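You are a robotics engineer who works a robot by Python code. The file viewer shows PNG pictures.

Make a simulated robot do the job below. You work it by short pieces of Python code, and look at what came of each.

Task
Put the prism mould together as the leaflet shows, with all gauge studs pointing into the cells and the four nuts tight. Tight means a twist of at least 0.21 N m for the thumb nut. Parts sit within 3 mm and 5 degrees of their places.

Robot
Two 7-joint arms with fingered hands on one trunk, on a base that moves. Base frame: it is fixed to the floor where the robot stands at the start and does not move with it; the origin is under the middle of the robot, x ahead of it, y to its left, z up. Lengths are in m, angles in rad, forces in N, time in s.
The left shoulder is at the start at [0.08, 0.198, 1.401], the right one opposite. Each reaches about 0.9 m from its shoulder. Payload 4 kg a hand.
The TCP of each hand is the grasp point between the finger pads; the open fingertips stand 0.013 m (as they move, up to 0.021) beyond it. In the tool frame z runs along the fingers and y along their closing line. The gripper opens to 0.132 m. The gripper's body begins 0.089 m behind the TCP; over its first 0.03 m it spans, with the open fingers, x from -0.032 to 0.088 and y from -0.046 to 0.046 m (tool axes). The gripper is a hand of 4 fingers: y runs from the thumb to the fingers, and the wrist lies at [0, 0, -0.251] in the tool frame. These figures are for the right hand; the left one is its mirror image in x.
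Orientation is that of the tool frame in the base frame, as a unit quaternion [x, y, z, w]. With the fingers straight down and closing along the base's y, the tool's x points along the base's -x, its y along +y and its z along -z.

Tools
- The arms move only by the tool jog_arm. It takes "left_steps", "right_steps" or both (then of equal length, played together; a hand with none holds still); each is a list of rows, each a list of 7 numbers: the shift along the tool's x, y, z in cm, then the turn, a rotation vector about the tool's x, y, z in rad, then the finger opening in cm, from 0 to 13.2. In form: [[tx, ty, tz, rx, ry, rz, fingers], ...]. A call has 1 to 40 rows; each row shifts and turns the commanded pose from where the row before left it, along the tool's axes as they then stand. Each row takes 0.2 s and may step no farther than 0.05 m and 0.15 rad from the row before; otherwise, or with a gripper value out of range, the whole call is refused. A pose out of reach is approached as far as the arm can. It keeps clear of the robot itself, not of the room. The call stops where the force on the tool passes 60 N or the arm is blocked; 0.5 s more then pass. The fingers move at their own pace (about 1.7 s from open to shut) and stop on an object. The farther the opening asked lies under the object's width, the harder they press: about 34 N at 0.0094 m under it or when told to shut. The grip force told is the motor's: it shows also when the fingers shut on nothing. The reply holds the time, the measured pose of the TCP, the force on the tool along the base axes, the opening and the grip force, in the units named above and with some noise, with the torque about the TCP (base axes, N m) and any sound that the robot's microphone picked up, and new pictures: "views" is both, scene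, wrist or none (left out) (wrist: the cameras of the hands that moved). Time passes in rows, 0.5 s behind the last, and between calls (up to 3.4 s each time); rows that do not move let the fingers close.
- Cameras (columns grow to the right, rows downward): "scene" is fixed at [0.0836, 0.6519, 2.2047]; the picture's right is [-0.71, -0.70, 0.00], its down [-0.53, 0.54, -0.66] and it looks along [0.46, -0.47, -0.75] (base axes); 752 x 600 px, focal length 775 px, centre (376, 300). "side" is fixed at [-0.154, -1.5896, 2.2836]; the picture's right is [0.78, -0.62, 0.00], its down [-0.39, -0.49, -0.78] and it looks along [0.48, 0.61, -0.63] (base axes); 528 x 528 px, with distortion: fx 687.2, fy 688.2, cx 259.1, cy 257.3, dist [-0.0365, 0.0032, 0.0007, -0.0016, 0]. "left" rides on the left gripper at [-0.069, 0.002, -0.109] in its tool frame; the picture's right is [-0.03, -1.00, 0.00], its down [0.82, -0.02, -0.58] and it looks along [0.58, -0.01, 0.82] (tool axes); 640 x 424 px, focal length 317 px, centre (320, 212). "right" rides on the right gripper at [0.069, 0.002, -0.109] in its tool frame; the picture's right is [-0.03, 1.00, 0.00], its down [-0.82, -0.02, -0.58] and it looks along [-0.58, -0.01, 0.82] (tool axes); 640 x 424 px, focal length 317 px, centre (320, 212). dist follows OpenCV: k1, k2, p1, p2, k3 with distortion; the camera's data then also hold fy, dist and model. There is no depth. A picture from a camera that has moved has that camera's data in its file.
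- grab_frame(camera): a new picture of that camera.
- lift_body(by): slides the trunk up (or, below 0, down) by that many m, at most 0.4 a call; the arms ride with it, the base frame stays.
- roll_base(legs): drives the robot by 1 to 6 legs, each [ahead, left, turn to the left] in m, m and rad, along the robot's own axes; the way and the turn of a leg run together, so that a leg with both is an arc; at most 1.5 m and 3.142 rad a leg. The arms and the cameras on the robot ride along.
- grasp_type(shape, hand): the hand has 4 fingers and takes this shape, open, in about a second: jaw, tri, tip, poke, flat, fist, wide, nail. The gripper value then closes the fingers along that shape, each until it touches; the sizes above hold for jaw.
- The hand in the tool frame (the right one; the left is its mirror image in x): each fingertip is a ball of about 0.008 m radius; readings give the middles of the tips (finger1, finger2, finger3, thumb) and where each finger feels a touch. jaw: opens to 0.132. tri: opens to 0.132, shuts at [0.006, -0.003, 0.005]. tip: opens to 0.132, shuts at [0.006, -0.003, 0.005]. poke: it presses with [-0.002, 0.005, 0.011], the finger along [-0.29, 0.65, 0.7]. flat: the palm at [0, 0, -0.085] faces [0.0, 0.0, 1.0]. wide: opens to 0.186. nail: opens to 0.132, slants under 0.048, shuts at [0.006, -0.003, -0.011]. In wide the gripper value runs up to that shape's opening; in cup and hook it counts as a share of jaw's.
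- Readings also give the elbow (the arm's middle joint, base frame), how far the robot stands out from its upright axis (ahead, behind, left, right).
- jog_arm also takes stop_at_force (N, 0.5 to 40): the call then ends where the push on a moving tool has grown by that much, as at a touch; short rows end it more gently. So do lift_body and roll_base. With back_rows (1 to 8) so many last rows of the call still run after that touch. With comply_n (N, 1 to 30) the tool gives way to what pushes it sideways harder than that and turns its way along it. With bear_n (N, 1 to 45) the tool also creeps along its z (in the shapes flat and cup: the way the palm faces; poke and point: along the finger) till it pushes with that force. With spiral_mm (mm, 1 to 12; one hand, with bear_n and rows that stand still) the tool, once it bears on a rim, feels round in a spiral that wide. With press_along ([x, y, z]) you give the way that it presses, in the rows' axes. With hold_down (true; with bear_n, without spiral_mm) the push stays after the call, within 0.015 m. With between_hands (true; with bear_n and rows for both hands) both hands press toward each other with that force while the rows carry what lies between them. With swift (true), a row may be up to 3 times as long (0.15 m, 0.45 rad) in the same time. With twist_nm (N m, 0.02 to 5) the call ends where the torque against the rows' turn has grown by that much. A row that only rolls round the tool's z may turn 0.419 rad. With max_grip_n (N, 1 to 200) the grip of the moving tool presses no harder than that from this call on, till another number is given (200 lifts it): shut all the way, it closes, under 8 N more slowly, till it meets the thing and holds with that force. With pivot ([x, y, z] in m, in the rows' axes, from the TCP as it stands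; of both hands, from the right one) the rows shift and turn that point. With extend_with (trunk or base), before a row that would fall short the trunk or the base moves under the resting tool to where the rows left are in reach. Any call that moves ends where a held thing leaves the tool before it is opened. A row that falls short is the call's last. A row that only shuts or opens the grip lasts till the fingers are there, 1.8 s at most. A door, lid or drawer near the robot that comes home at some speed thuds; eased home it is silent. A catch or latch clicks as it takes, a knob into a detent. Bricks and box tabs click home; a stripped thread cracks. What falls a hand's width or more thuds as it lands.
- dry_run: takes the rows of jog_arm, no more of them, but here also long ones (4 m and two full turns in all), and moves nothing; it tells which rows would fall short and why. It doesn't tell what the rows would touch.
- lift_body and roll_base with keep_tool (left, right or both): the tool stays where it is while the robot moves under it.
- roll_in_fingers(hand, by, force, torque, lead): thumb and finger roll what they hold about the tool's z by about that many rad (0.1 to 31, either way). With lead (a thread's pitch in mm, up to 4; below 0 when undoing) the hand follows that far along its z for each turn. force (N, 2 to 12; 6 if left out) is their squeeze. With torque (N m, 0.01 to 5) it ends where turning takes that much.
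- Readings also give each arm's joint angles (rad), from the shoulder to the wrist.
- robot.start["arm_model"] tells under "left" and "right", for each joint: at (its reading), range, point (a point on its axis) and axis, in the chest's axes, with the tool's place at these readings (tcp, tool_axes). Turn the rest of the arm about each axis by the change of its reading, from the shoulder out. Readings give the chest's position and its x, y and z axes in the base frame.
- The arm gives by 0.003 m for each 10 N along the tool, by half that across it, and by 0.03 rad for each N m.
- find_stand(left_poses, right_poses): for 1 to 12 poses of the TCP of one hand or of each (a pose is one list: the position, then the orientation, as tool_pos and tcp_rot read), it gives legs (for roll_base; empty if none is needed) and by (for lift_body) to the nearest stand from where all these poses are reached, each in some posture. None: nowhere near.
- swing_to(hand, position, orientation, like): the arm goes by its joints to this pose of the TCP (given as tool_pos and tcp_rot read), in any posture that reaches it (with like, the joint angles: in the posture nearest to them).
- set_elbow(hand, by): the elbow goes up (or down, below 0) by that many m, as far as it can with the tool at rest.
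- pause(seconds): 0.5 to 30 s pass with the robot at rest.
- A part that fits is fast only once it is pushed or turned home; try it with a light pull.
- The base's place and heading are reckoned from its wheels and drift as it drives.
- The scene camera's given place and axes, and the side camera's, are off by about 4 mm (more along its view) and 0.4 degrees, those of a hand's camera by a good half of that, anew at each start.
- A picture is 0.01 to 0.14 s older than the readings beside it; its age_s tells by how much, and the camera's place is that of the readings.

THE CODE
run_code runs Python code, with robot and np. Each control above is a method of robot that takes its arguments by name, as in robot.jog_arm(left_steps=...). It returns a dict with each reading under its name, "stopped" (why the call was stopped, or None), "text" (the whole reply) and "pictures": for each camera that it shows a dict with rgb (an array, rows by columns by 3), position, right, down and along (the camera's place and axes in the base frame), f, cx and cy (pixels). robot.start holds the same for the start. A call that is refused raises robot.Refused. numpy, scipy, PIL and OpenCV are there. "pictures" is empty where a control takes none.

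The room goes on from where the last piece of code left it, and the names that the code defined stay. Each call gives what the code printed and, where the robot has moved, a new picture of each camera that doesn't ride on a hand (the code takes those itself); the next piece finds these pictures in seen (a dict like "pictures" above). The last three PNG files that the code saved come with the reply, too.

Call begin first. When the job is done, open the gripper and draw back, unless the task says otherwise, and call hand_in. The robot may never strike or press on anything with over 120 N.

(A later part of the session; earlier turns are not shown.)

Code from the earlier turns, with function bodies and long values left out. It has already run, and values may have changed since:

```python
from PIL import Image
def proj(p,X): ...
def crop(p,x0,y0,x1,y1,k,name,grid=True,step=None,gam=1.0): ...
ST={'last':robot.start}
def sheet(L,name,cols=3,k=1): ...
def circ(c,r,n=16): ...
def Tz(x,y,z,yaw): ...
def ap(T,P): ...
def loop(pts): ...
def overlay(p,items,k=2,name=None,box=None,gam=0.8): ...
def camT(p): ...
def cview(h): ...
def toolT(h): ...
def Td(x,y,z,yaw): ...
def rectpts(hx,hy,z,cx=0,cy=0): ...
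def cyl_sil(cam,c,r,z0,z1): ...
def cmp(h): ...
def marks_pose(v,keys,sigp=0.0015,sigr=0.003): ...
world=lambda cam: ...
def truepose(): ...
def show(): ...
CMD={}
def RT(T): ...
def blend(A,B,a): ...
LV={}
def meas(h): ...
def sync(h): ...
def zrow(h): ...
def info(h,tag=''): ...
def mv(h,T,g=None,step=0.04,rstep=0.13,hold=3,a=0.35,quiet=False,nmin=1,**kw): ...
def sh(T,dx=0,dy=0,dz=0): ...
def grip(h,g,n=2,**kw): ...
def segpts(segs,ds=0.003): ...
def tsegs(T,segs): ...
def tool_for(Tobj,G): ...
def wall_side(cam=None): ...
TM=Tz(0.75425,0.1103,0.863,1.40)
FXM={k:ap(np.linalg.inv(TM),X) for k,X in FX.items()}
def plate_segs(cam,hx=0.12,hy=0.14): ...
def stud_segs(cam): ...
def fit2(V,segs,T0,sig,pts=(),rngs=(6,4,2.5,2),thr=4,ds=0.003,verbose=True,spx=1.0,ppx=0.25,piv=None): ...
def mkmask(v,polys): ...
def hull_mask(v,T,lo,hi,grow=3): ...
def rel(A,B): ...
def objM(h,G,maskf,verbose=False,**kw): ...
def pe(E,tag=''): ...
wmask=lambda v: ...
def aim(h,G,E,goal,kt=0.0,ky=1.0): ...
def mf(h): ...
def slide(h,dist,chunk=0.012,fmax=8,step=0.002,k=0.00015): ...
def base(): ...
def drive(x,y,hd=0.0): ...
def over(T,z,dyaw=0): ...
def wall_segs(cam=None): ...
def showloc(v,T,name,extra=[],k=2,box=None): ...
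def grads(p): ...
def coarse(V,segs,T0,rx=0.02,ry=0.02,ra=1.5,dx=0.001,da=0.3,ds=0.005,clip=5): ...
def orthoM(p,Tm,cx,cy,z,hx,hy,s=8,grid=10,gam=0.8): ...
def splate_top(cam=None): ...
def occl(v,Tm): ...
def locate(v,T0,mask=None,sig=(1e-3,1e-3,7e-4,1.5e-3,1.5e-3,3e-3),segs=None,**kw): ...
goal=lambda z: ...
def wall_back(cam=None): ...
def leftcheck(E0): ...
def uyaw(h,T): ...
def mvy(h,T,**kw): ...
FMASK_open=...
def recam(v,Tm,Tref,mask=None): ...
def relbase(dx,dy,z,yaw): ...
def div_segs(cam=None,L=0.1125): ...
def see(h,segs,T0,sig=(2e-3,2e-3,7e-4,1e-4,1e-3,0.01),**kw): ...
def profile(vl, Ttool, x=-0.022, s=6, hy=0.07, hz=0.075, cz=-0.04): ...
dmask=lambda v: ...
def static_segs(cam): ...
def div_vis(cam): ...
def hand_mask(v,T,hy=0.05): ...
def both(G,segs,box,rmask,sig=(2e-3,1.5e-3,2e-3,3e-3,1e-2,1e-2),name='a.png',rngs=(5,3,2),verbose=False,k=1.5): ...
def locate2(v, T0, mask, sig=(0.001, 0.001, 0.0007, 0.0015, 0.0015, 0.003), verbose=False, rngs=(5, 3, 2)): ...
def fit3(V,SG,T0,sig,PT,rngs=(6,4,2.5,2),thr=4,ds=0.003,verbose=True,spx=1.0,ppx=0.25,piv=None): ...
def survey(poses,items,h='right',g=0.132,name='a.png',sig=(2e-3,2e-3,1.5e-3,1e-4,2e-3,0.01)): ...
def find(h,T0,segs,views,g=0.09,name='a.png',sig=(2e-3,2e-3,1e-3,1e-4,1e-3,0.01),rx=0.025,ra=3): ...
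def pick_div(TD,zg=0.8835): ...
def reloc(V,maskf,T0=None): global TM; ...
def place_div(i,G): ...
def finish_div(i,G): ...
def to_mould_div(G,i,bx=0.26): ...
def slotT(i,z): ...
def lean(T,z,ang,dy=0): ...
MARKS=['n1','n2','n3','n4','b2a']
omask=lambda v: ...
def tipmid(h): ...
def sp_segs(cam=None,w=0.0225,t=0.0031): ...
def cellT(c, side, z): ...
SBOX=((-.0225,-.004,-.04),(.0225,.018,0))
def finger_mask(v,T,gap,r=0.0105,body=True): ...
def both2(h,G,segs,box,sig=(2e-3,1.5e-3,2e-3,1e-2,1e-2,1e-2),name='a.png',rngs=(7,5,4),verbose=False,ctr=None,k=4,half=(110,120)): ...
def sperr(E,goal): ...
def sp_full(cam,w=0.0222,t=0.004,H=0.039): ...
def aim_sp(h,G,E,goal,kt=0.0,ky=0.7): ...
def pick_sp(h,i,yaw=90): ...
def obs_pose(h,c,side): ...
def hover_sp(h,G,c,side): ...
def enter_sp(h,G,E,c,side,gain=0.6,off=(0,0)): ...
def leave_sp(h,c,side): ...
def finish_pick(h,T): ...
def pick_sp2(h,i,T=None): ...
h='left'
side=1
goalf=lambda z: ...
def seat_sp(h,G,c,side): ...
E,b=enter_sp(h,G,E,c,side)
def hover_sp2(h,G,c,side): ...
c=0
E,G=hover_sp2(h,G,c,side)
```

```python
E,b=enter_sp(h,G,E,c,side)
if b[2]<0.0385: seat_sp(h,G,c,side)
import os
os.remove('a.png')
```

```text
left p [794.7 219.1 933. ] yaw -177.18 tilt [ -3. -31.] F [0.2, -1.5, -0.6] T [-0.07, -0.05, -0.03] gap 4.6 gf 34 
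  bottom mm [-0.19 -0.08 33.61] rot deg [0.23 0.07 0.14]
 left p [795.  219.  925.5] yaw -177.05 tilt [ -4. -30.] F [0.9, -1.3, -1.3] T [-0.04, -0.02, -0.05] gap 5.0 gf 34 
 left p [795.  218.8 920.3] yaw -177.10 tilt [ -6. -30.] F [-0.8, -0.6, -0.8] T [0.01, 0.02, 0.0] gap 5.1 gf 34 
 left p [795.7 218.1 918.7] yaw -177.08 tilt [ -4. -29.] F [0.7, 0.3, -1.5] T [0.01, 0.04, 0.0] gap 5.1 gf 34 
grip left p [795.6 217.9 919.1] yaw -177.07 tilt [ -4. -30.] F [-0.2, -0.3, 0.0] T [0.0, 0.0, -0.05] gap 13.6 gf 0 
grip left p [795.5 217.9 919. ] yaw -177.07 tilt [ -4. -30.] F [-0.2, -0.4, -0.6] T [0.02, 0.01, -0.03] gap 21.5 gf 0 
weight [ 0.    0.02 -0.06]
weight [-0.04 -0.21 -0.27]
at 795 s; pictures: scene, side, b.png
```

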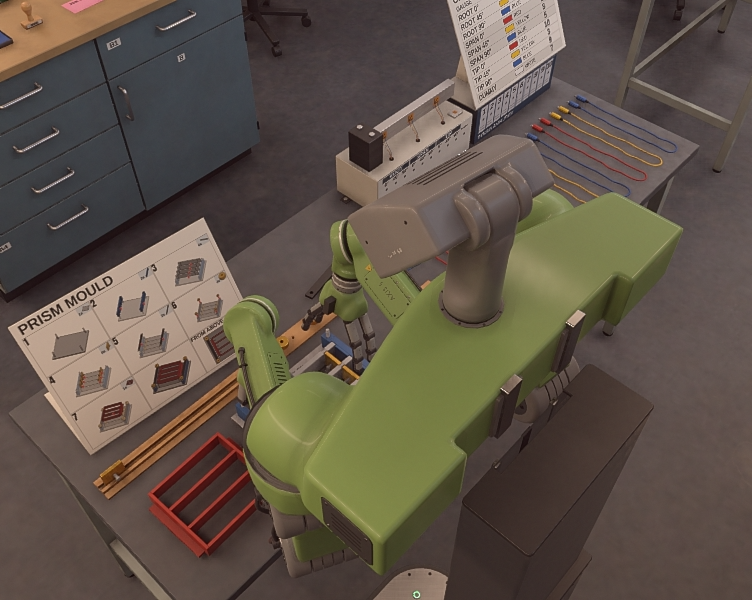

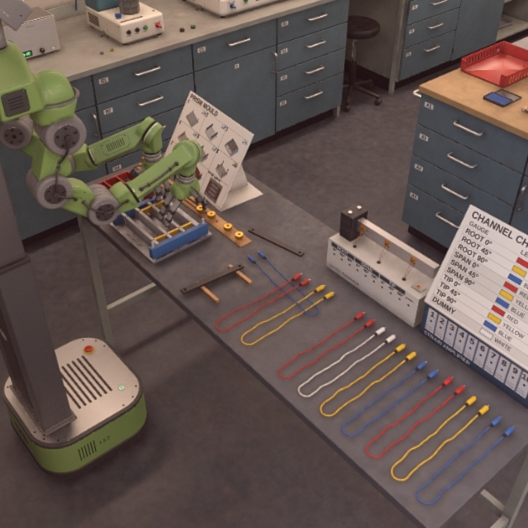

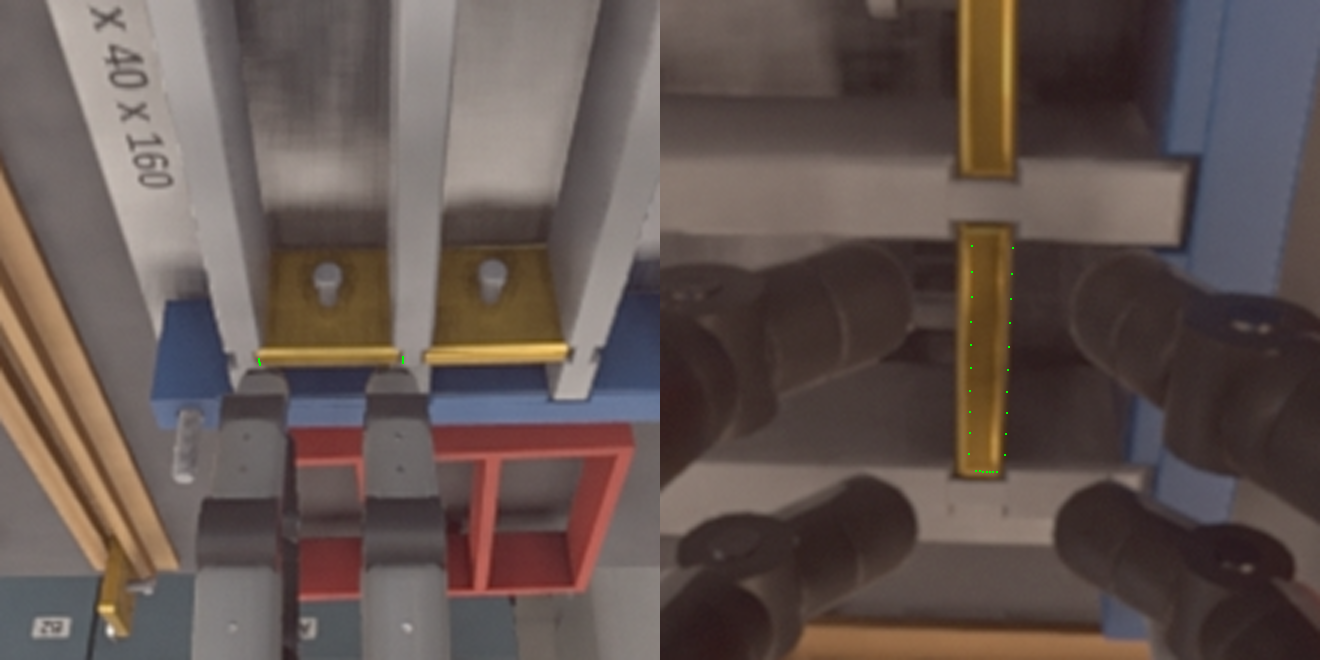

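```python
leave_sp(h,c,side)
mv(h,TM@Td(0.12,0.28,0.125,100),quiet=True)
G=pick_sp2('left',5)
os.remove('b.png')
c=2
E,G=hover_sp2(h,G,c,side)
```

```text
in tool [ 2.62 -1.23 60.39] yaw -0.14
  in tool [-0.07 -0.1  20.42] yaw -0.13
  in tool [ 1.41 -0.53 -0.34] yaw -0.20
  in tool [ 0.21  0.62 -2.95] yaw -0.21
grip left p [904.3 515.4 891.9] yaw 93.82 tilt [1. 1.] F [-0.1, -0.1, 0.3] T [-0.02, -0.03, 0.02] gap 15.2 gf 7 
grip left p [904.4 515.5 891.7] yaw 93.81 tilt [2. 1.] F [-0.6, 0.2, -0.4] T [0.0, 0.01, -0.05] gap 14.9 gf 34 
  in tool [ 1.06 -0.42 -3.42] yaw -0.48
[-0.17  0.17 -1.1 ] 0.0149
  in tool [-0.08 -0.44 -4.62] yaw -0.60
  bottom mm [ 4.73  0.34 52.99] rot deg [-0.12 -0.26  0.03]
  bottom mm [-2.09  0.45 47.08] rot deg [-0.16  0.4   0.1 ]
  bottom mm [ 0.19 -0.43 45.86] rot deg [-0.12  0.36  0.09]
  bottom mm [-0.67  0.32 41.99] rot deg [-0.17  0.44  0.01]
at 823 s; pictures: scene, side, c.png, a.png
```

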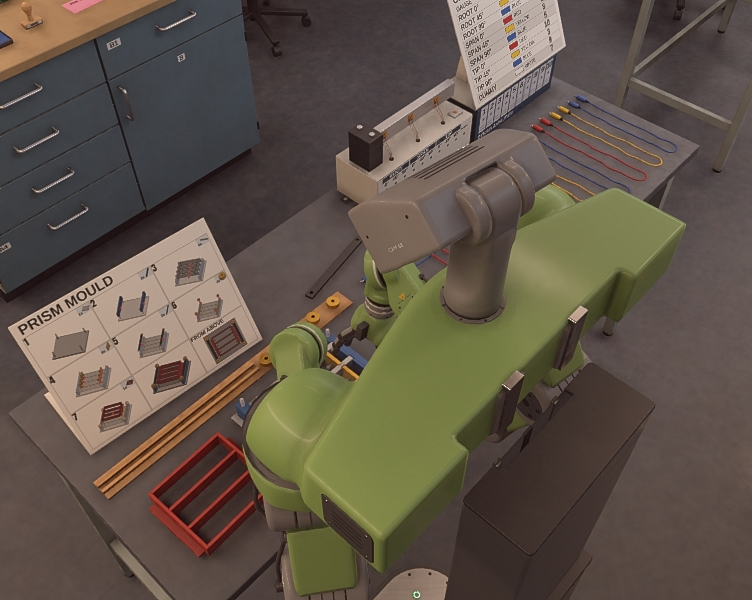

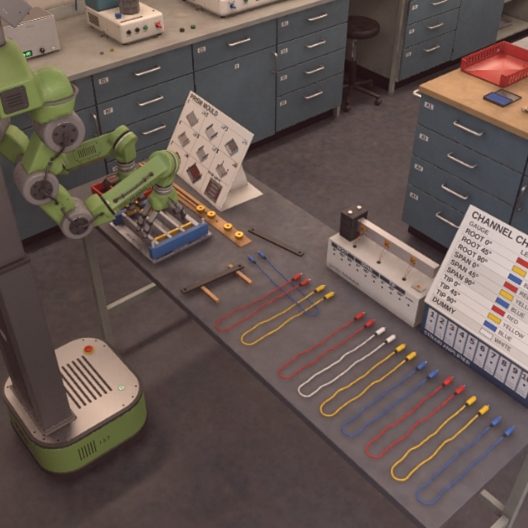

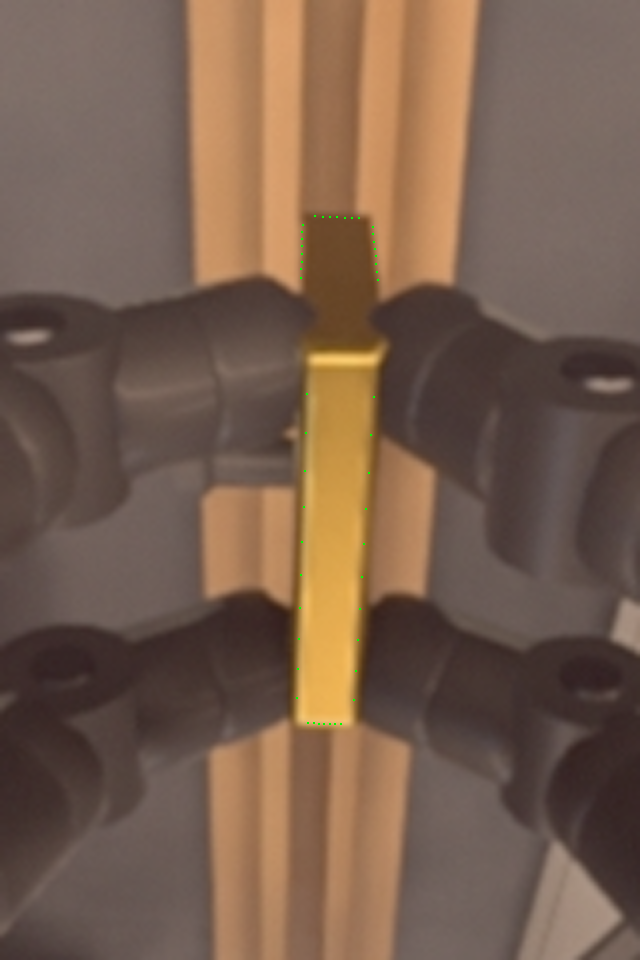

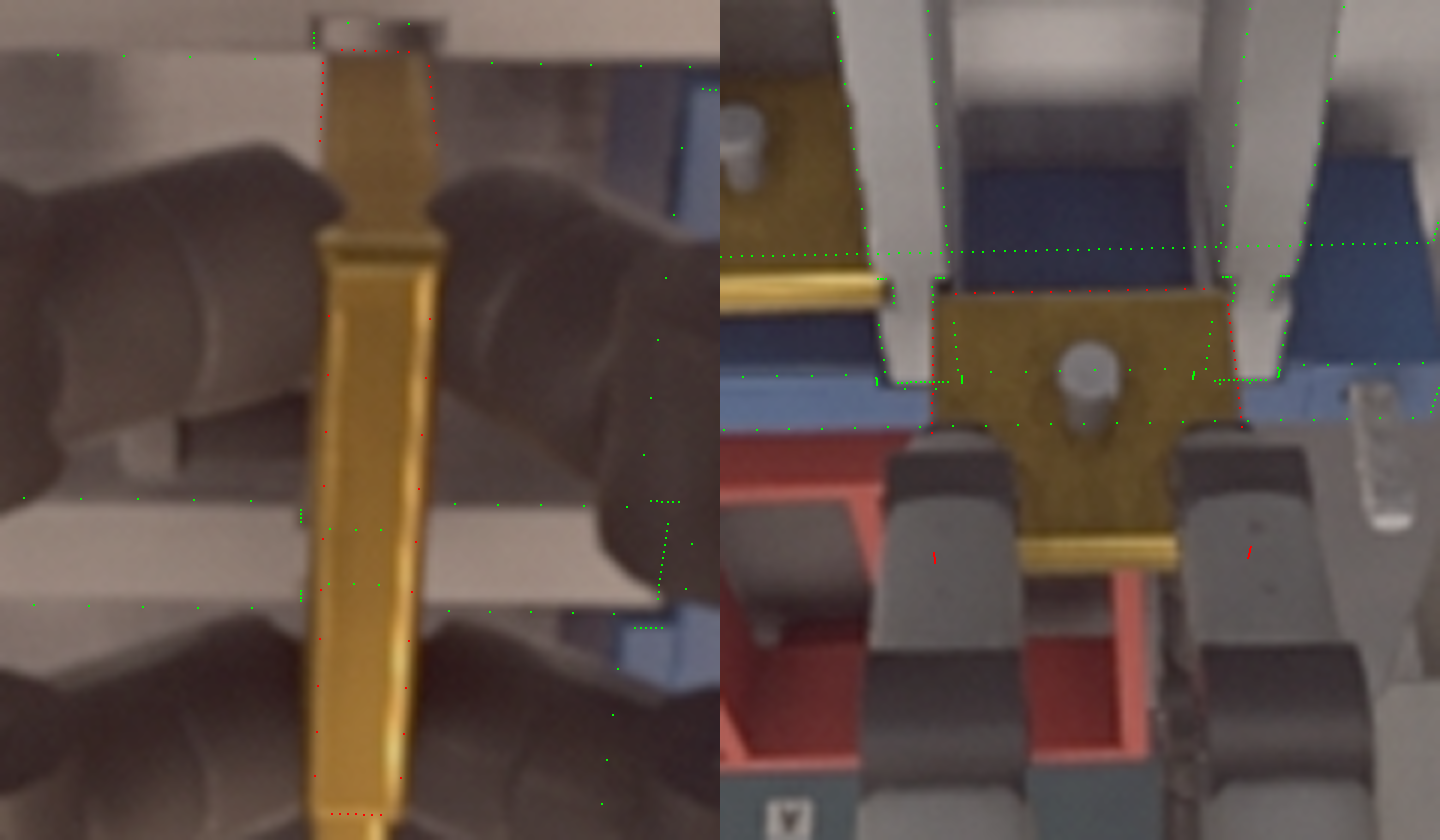

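```python
E,b=enter_sp(h,G,E,c,side)
os.remove('a.png')
if b[2]<0.0385:
    zt=0.0572
    z=meas(h)[2,3]-TM[2,3];st=slide(h,z-zt,chunk=0.006,fmax=6)
    z=meas(h)[2,3]-TM[2,3];assert z<zt+0.004,z
    grip(h,0.018,n=2);grip(h,0.024,n=4)
    print('weight',mf(h))
    r=mv(h,sh(CMD[h],dz=0.012),step=0.004,hold=3,quiet=True);print('weight',mf(h))
    vr=cview('right');vl=cview('left')
    Image.fromarray(np.hstack([crop(w,0,0,640,424,1.5 if False else 1,None,grid=False) for w in(vr,vl)])).save('b.png')
```

```text
left p [690.9 211.9 931.6] yaw -176.85 tilt [5. 2.] F [-1.8, -0.1, -0.8] T [0.0, 0.03, 0.03] gap 14.9 gf 34 
  bottom mm [-0.4  -0.35 33.97] rot deg [-0.24  0.45 -0.04]
 left p [690.7 211.2 925.1] yaw -176.90 tilt [7. 1.] F [0.2, -0.9, -1.2] T [0.01, -0.04, 0.01] gap 14.9 gf 34 
 left p [691.  210.9 921.5] yaw -176.82 tilt [6. 2.] F [0.3, 0.2, -1.8] T [0.05, 0.0, -0.04] gap 14.9 gf 33 
grip left p [691.  210.9 921.5] yaw -176.82 tilt [6. 2.] F [-0.4, 0.6, -1.4] T [0.0, -0.01, -0.01] gap 17.3 gf 0 
grip left p [690.9 210.9 921.9] yaw -176.82 tilt [6. 2.] F [-0.8, 0.6, 0.0] T [-0.01, -0.02, -0.01] gap 22.6 gf 0 
weight [ 0.03  0.02 -0.2 ]
weight [-0.13 -0.41 -0.3 ]
at 831 s; pictures: scene, side, b.png
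```

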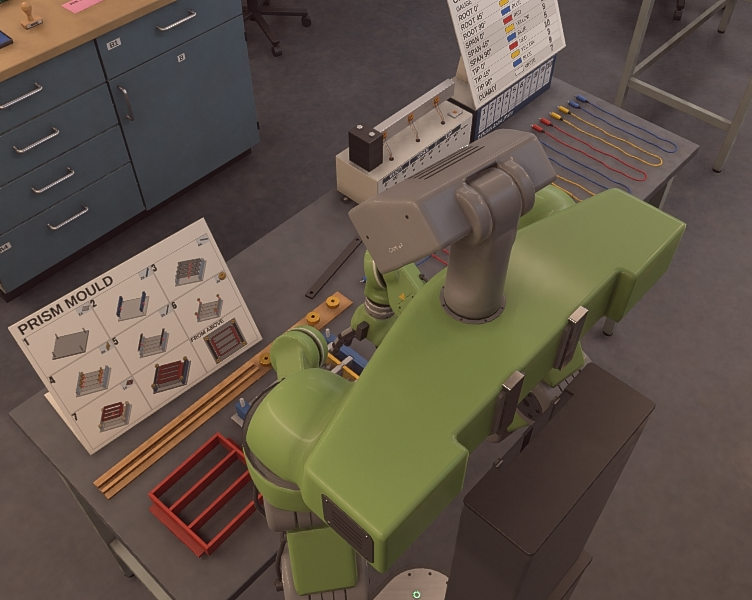

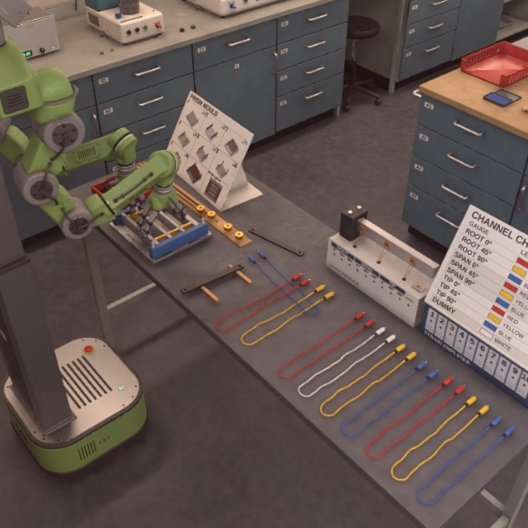

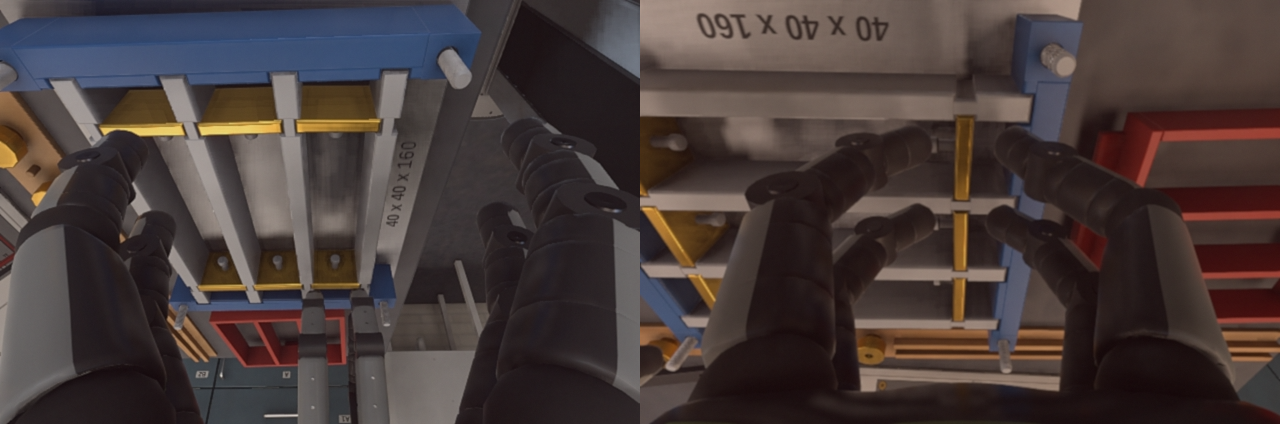

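```python
leave_sp(h,c,side)
mv('left',TM@Td(0.0,0.30,0.14,100),g=0.132,quiet=True)
print(FXM, MARKS)
mv('right',TM@Td(0.0,-0.2,0.14,40),quiet=True)
mv('right',TM@Td(-0.01,-0.33,0.11,-5))
v=cview('right');crop(v,0,0,640,424,2,'a.png')
```

```text
{'b2a': array([ 0.245 , -0.2051, -0.0057]), 'b2b': array([ 0.2852, -0.4009, -0.0056]), 'bF': array([ 0.1227, -0.1908,  0.0264]), 'bN': array([-0.0766, -0.213 ,  0.0262]), 'n1': array([ 0.1714, -0.0018,  0.0113]), 'n2': array([ 0.1798, -0.0546,  0.0114]), 'n3': array([ 0.1805, -0.1491,  0.0111]), 'n4': array([ 0.1804, -0.2112,  0.0111])} ['n1', 'n2', 'n3', 'n4', 'b2a']
 right p [ 760.2 -200.   970.9] yaw -1.20 tilt [ 1. -3.] F [-0.1, -0.1, -0.5] T [0.0, 0.01, 0.0] gap 130.7 gf 0
at 840 s; pictures: scene, side, a.png
```

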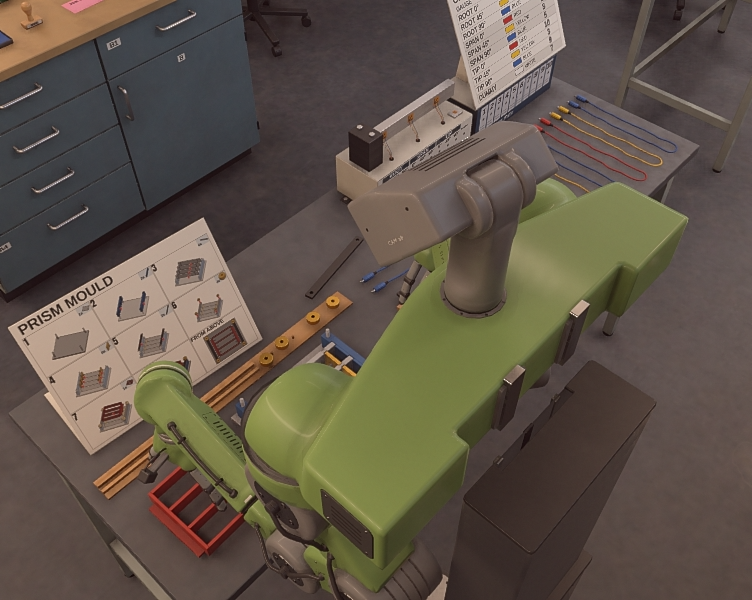

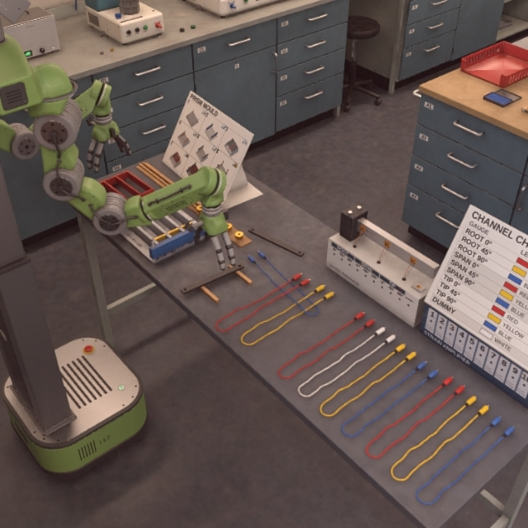

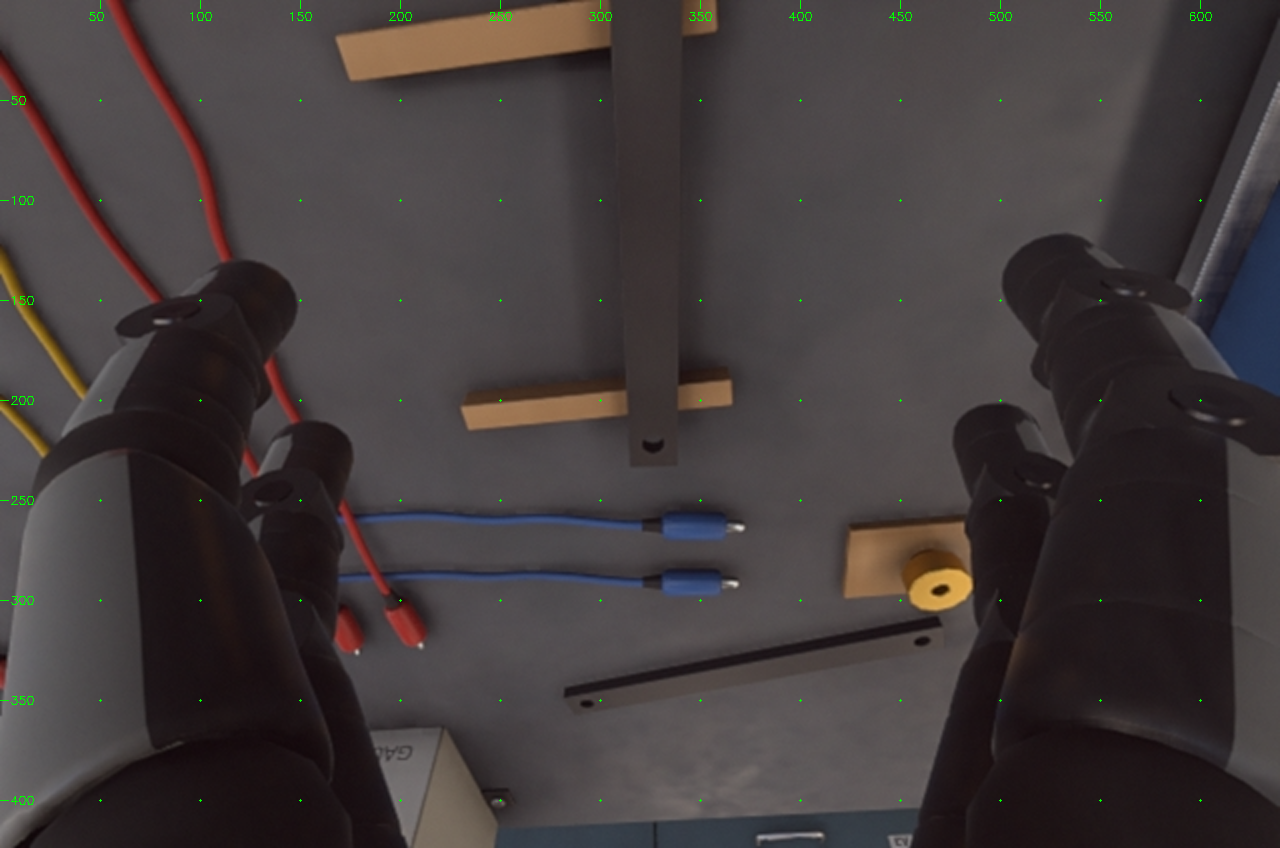

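```python
def bar_segs(cam=None,L=0.112,W=0.010,R=0.0047):
    s=[((-L+.002,-W,0),(L-.002,-W,0),40),((-L+.002,W,0),(L-.002,W,0),40),((-L,-W+.001,0),(-L,W-.001,0),8),((L,-W+.001,0),(L,W-.001,0),8)]
    for x in(-.1,.1): s+=loop(circ((x,0,0),R,16))
    return s
V=[dict(v,mask=FMASK_open)]
for T_ in (TM@Td(-0.08,-0.33,0.08,-5),TM@Td(-0.02,-0.37,0.13,85),TM@Td(-0.02,-0.39,0.06,85)):
    mv('right',T_,hold=4,quiet=True);V.append(dict(cview('right'),mask=FMASK_open))
T0=TM@Tz(-0.018,-0.33,0.008,-5.3)
Tb=coarse(V,bar_segs,T0,rx=0.015,ry=0.015,ra=2,da=0.4)
Tb=fit2(V,bar_segs,Tb,(2e-3,2e-3,3e-3,5e-3,5e-3,0.01),rngs=(4,3,2));pe(np.linalg.inv(TM)@Tb,'bar1')
sheet([overlay(w,[(Tb,bar_segs)],k=1.5) for w in V],'a.png',cols=2)
Image.fromarray(np.vstack([orthoM(V[3],Tb,0,0,0,0.02,0.125,s=7) if False else overlay(V[3],[(Tb,bar_segs)],k=3,box=(60,60,580,260))])).save('b.png')
```

```text
coarse (np.float64(1226.3234372082406), array([-0.001,  0.001, -0.   ]), np.float64(-4.440892098500626e-16))
  fit: n 343 pts 0 inl 230 med 0.46 dx mm [ 0.83  0.73 -2.77] deg [-0.02  0.01  0.02] sd [0.14 0.07 0.19 0.28 0.12 0.05]
bar1 [ -18.01 -328.26    5.23] [-0.02  0.01 -5.28]
at 846 s; pictures: scene, side, a.png, b.png
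```

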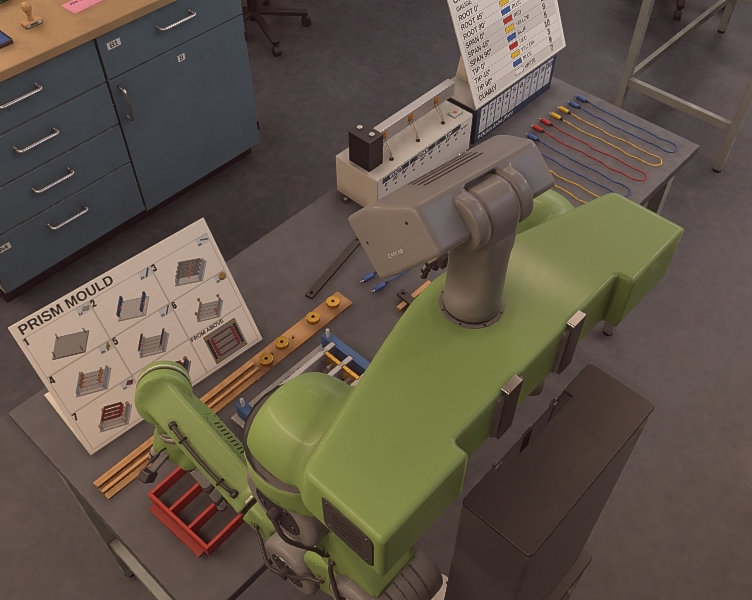

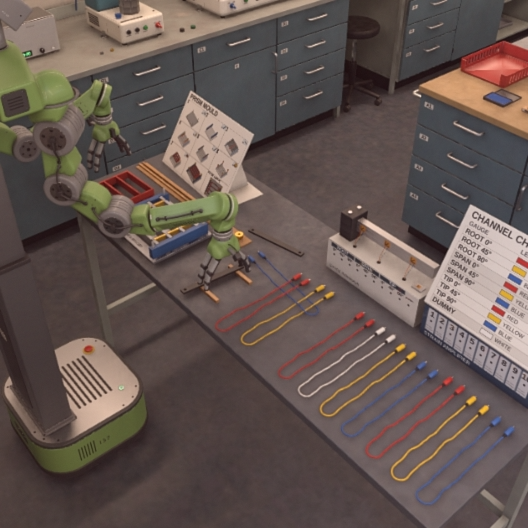

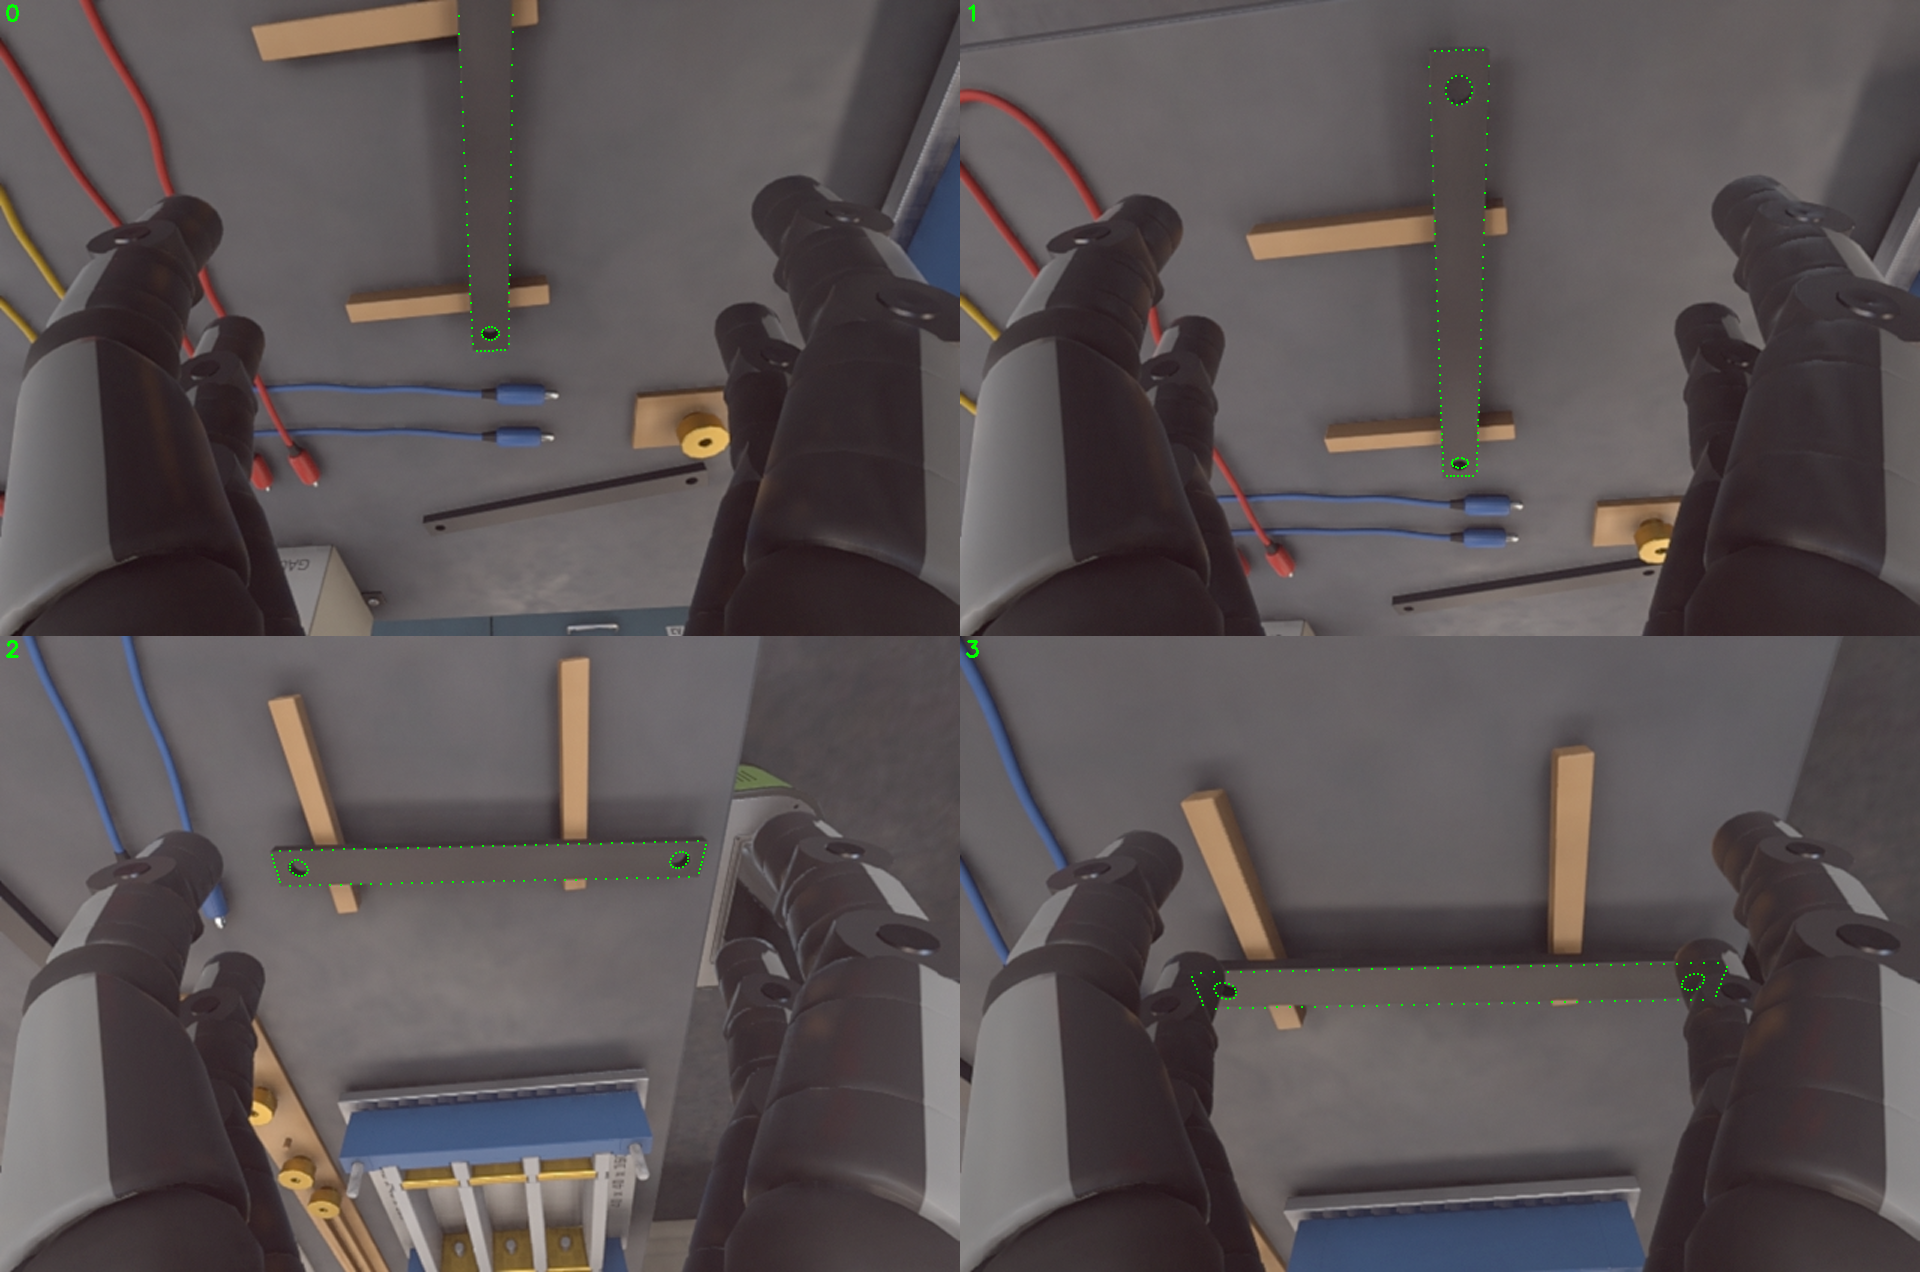

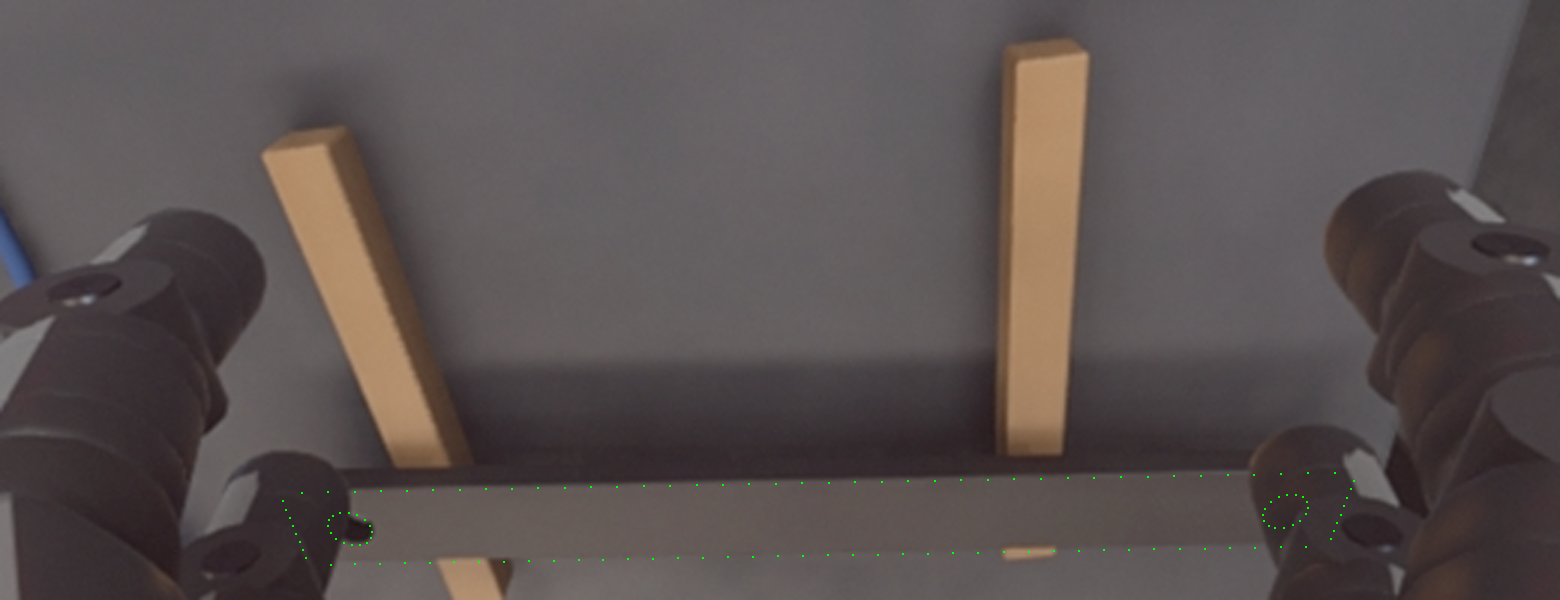

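```python
h='right'
mv(h,TM@Td(-0.02,-0.35,0.09,85),quiet=True,hold=0)
mv(h,over(Tb,Tb[2,3]+0.05),g=0.045,quiet=True)
def seem(h,segs,T0,sig,**kw):
    v=LV[h];LV[h]=dict(v,mask=finger_mask(v,v['T'],ST['last'][h+'_finger_gap'],body=False));LV[h]['mask'][385:]=True
    return see(h,segs,T0,sig=sig,**kw)
sg=(1.5e-3,1.5e-3,3e-4,1e-4,1e-3,0.005)
T,E=seem(h,bar_segs,Tb,sg,rngs=(6,4,3))
r=mv(h,over(T,T[2,3]+0.018),step=0.01,stop_at_force=4);T,E=seem(h,bar_segs,T,sg,rngs=(6,4,3))
for it in range(3):
    M=LV[h]['T'];d=T[:3,3]-M[:3,3];d[2]+=0.0018
    r=mv(h,sh(CMD[h],*d),step=0.004,a=0,stop_at_force=4);assert not r['stopped']
    T,E=seem(h,bar_segs,T,sg,rngs=(6,4,3))
    if abs(E[0,3])<0.002 and abs(E[1,3])<0.001 and 0.0005<E[2,3]<0.003: break
overlay(LV[h],[(T,bar_segs)],k=2,name='a.png')
```

```text
in tool [-1.01 -0.74 51.9 ] yaw -0.12
 right p [ 753.3 -198.9  885. ] yaw -1.84 tilt [2. 5.] F [0.3, -0.3, 0.4] T [0.01, 0.04, -0.01] gap 44.9 gf 0 
  in tool [ 1.64 -0.53 16.6 ] yaw 0.36
 right p [ 752.  -198.3  871.3] yaw -1.76 tilt [2. 5.] F [-0.5, -0.3, -0.2] T [-0.01, 0.0, 0.0] gap 44.9 gf 0 
  in tool [-1.24 -0.83  3.21] yaw 0.32
 right p [ 752.  -198.9  869.6] yaw -1.72 tilt [3. 6.] F [-0.3, 0.1, 0.5] T [-0.01, 0.02, -0.02] gap 44.9 gf 0 
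  in tool [-1.39  0.33  1.55] yaw 0.31
at 855 s; pictures: scene, side, a.png
```

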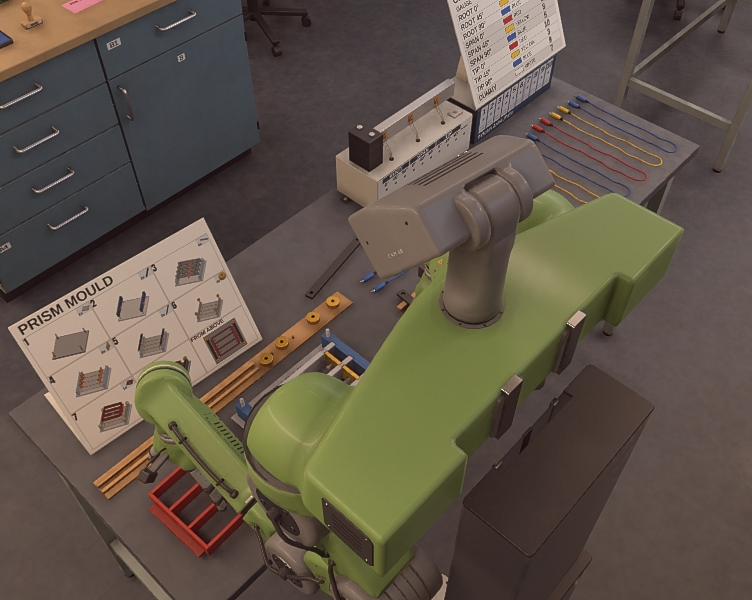

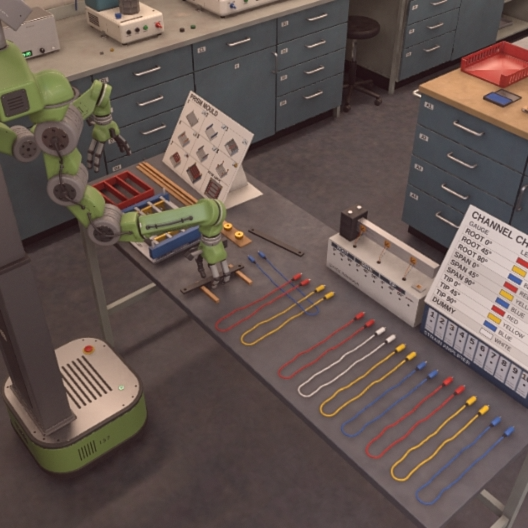

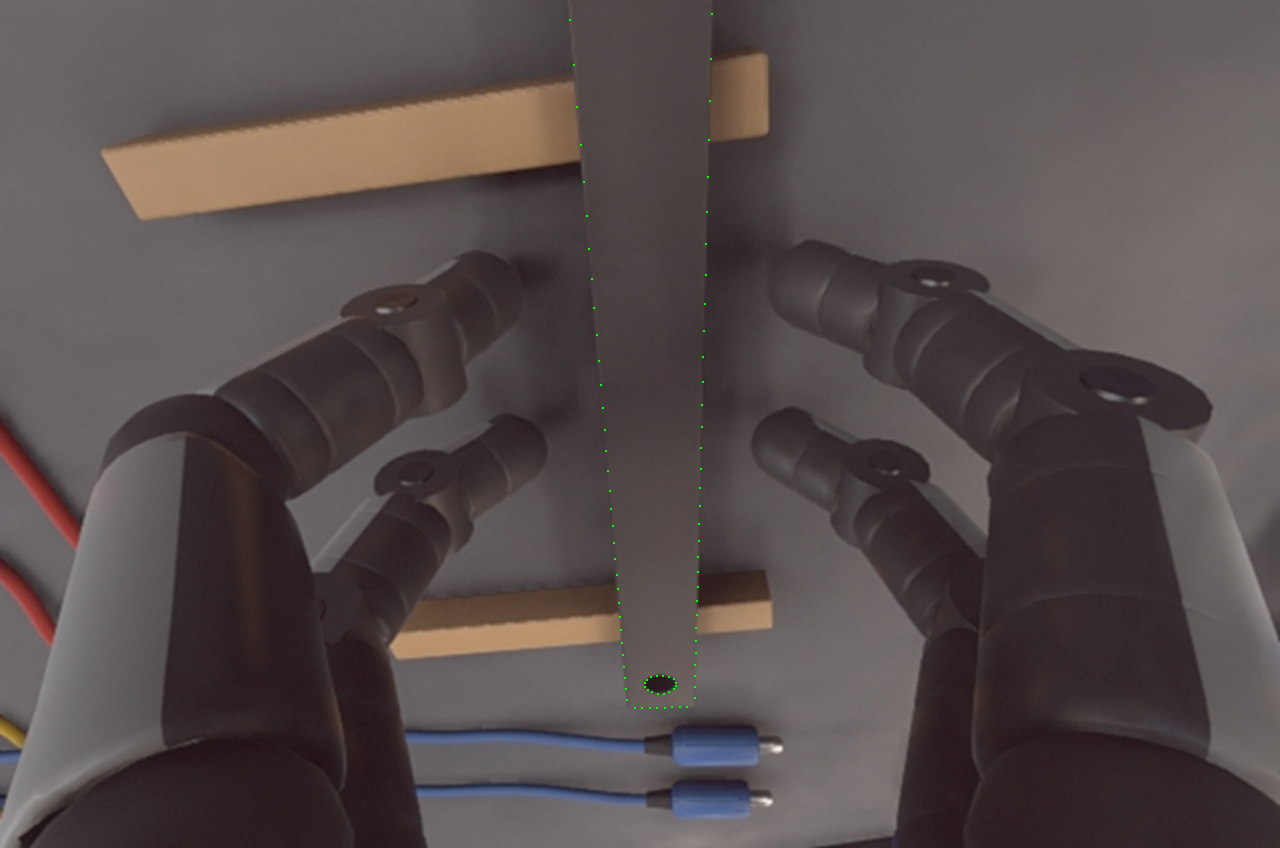

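```python
grip(h,0.028,n=2);r=grip(h,0.0,n=3);print([l for l in r['text'].split('\n') if l.startswith('right_finger') or l.startswith('right_touch')])
T,G=seem(h,bar_segs,T,(1e-3,1.5e-3,5e-4,0.01,3e-3,0.01),rngs=(6,4,3))
r=mv(h,sh(CMD[h],dz=0.015),step=0.004,hold=4,stop_at_force=8);print(mf(h))
T,G=seem(h,bar_segs,LV[h]['T']@G,(1e-3,1.5e-3,7e-4,0.02,5e-3,0.01),rngs=(6,4,3));pe(G,'G')
overlay(LV[h],[(T,bar_segs)],k=2,name='a.png')
```

```text
grip right p [ 752.  -199.   869.6] yaw -1.73 tilt [3. 6.] F [-0.6, -0.5, 0.2] T [0.0, 0.02, 0.02] gap 27.8 gf 0 
grip right p [ 752.  -199.6  870.1] yaw -1.80 tilt [3. 6.] F [0.1, 0.6, -0.4] T [0.03, 0.01, -0.01] gap 17.0 gf 34 
['right_finger_gap: 0.017', 'right_finger_force: 34.1', 'right_fingertips: [[0.0182, 0.0151, 0.0039], [-0.018, 0.0153, 0.0043], [-0.018, -0.0143, 0.0042], [0.0184, -0.0143, 0.0039]]', 'right_touch: [[0.0186, 0.0101, 0.0035], [-0.0183, 0.0091, 0.0042], [-0.0182, -0.0103, 0.0037], [0.0185, -0.0096, 0.0045]]']
  in tool [-2.48  0.27  0.89] yaw 0.05
 right p [ 752.6 -200.4  884.6] yaw -1.78 tilt [3. 6.] F [0.1, 0.5, -3.3] T [-0.02, -0.02, 0.02] gap 16.6 gf 34 
[ 0.2  -0.07 -2.27]
  in tool [-2.01  0.32  0.44] yaw 0.03
G [-2.01  0.32  0.44] [  -0.05 -179.94   -0.95]
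at 861 s; pictures: scene, side, a.png
```

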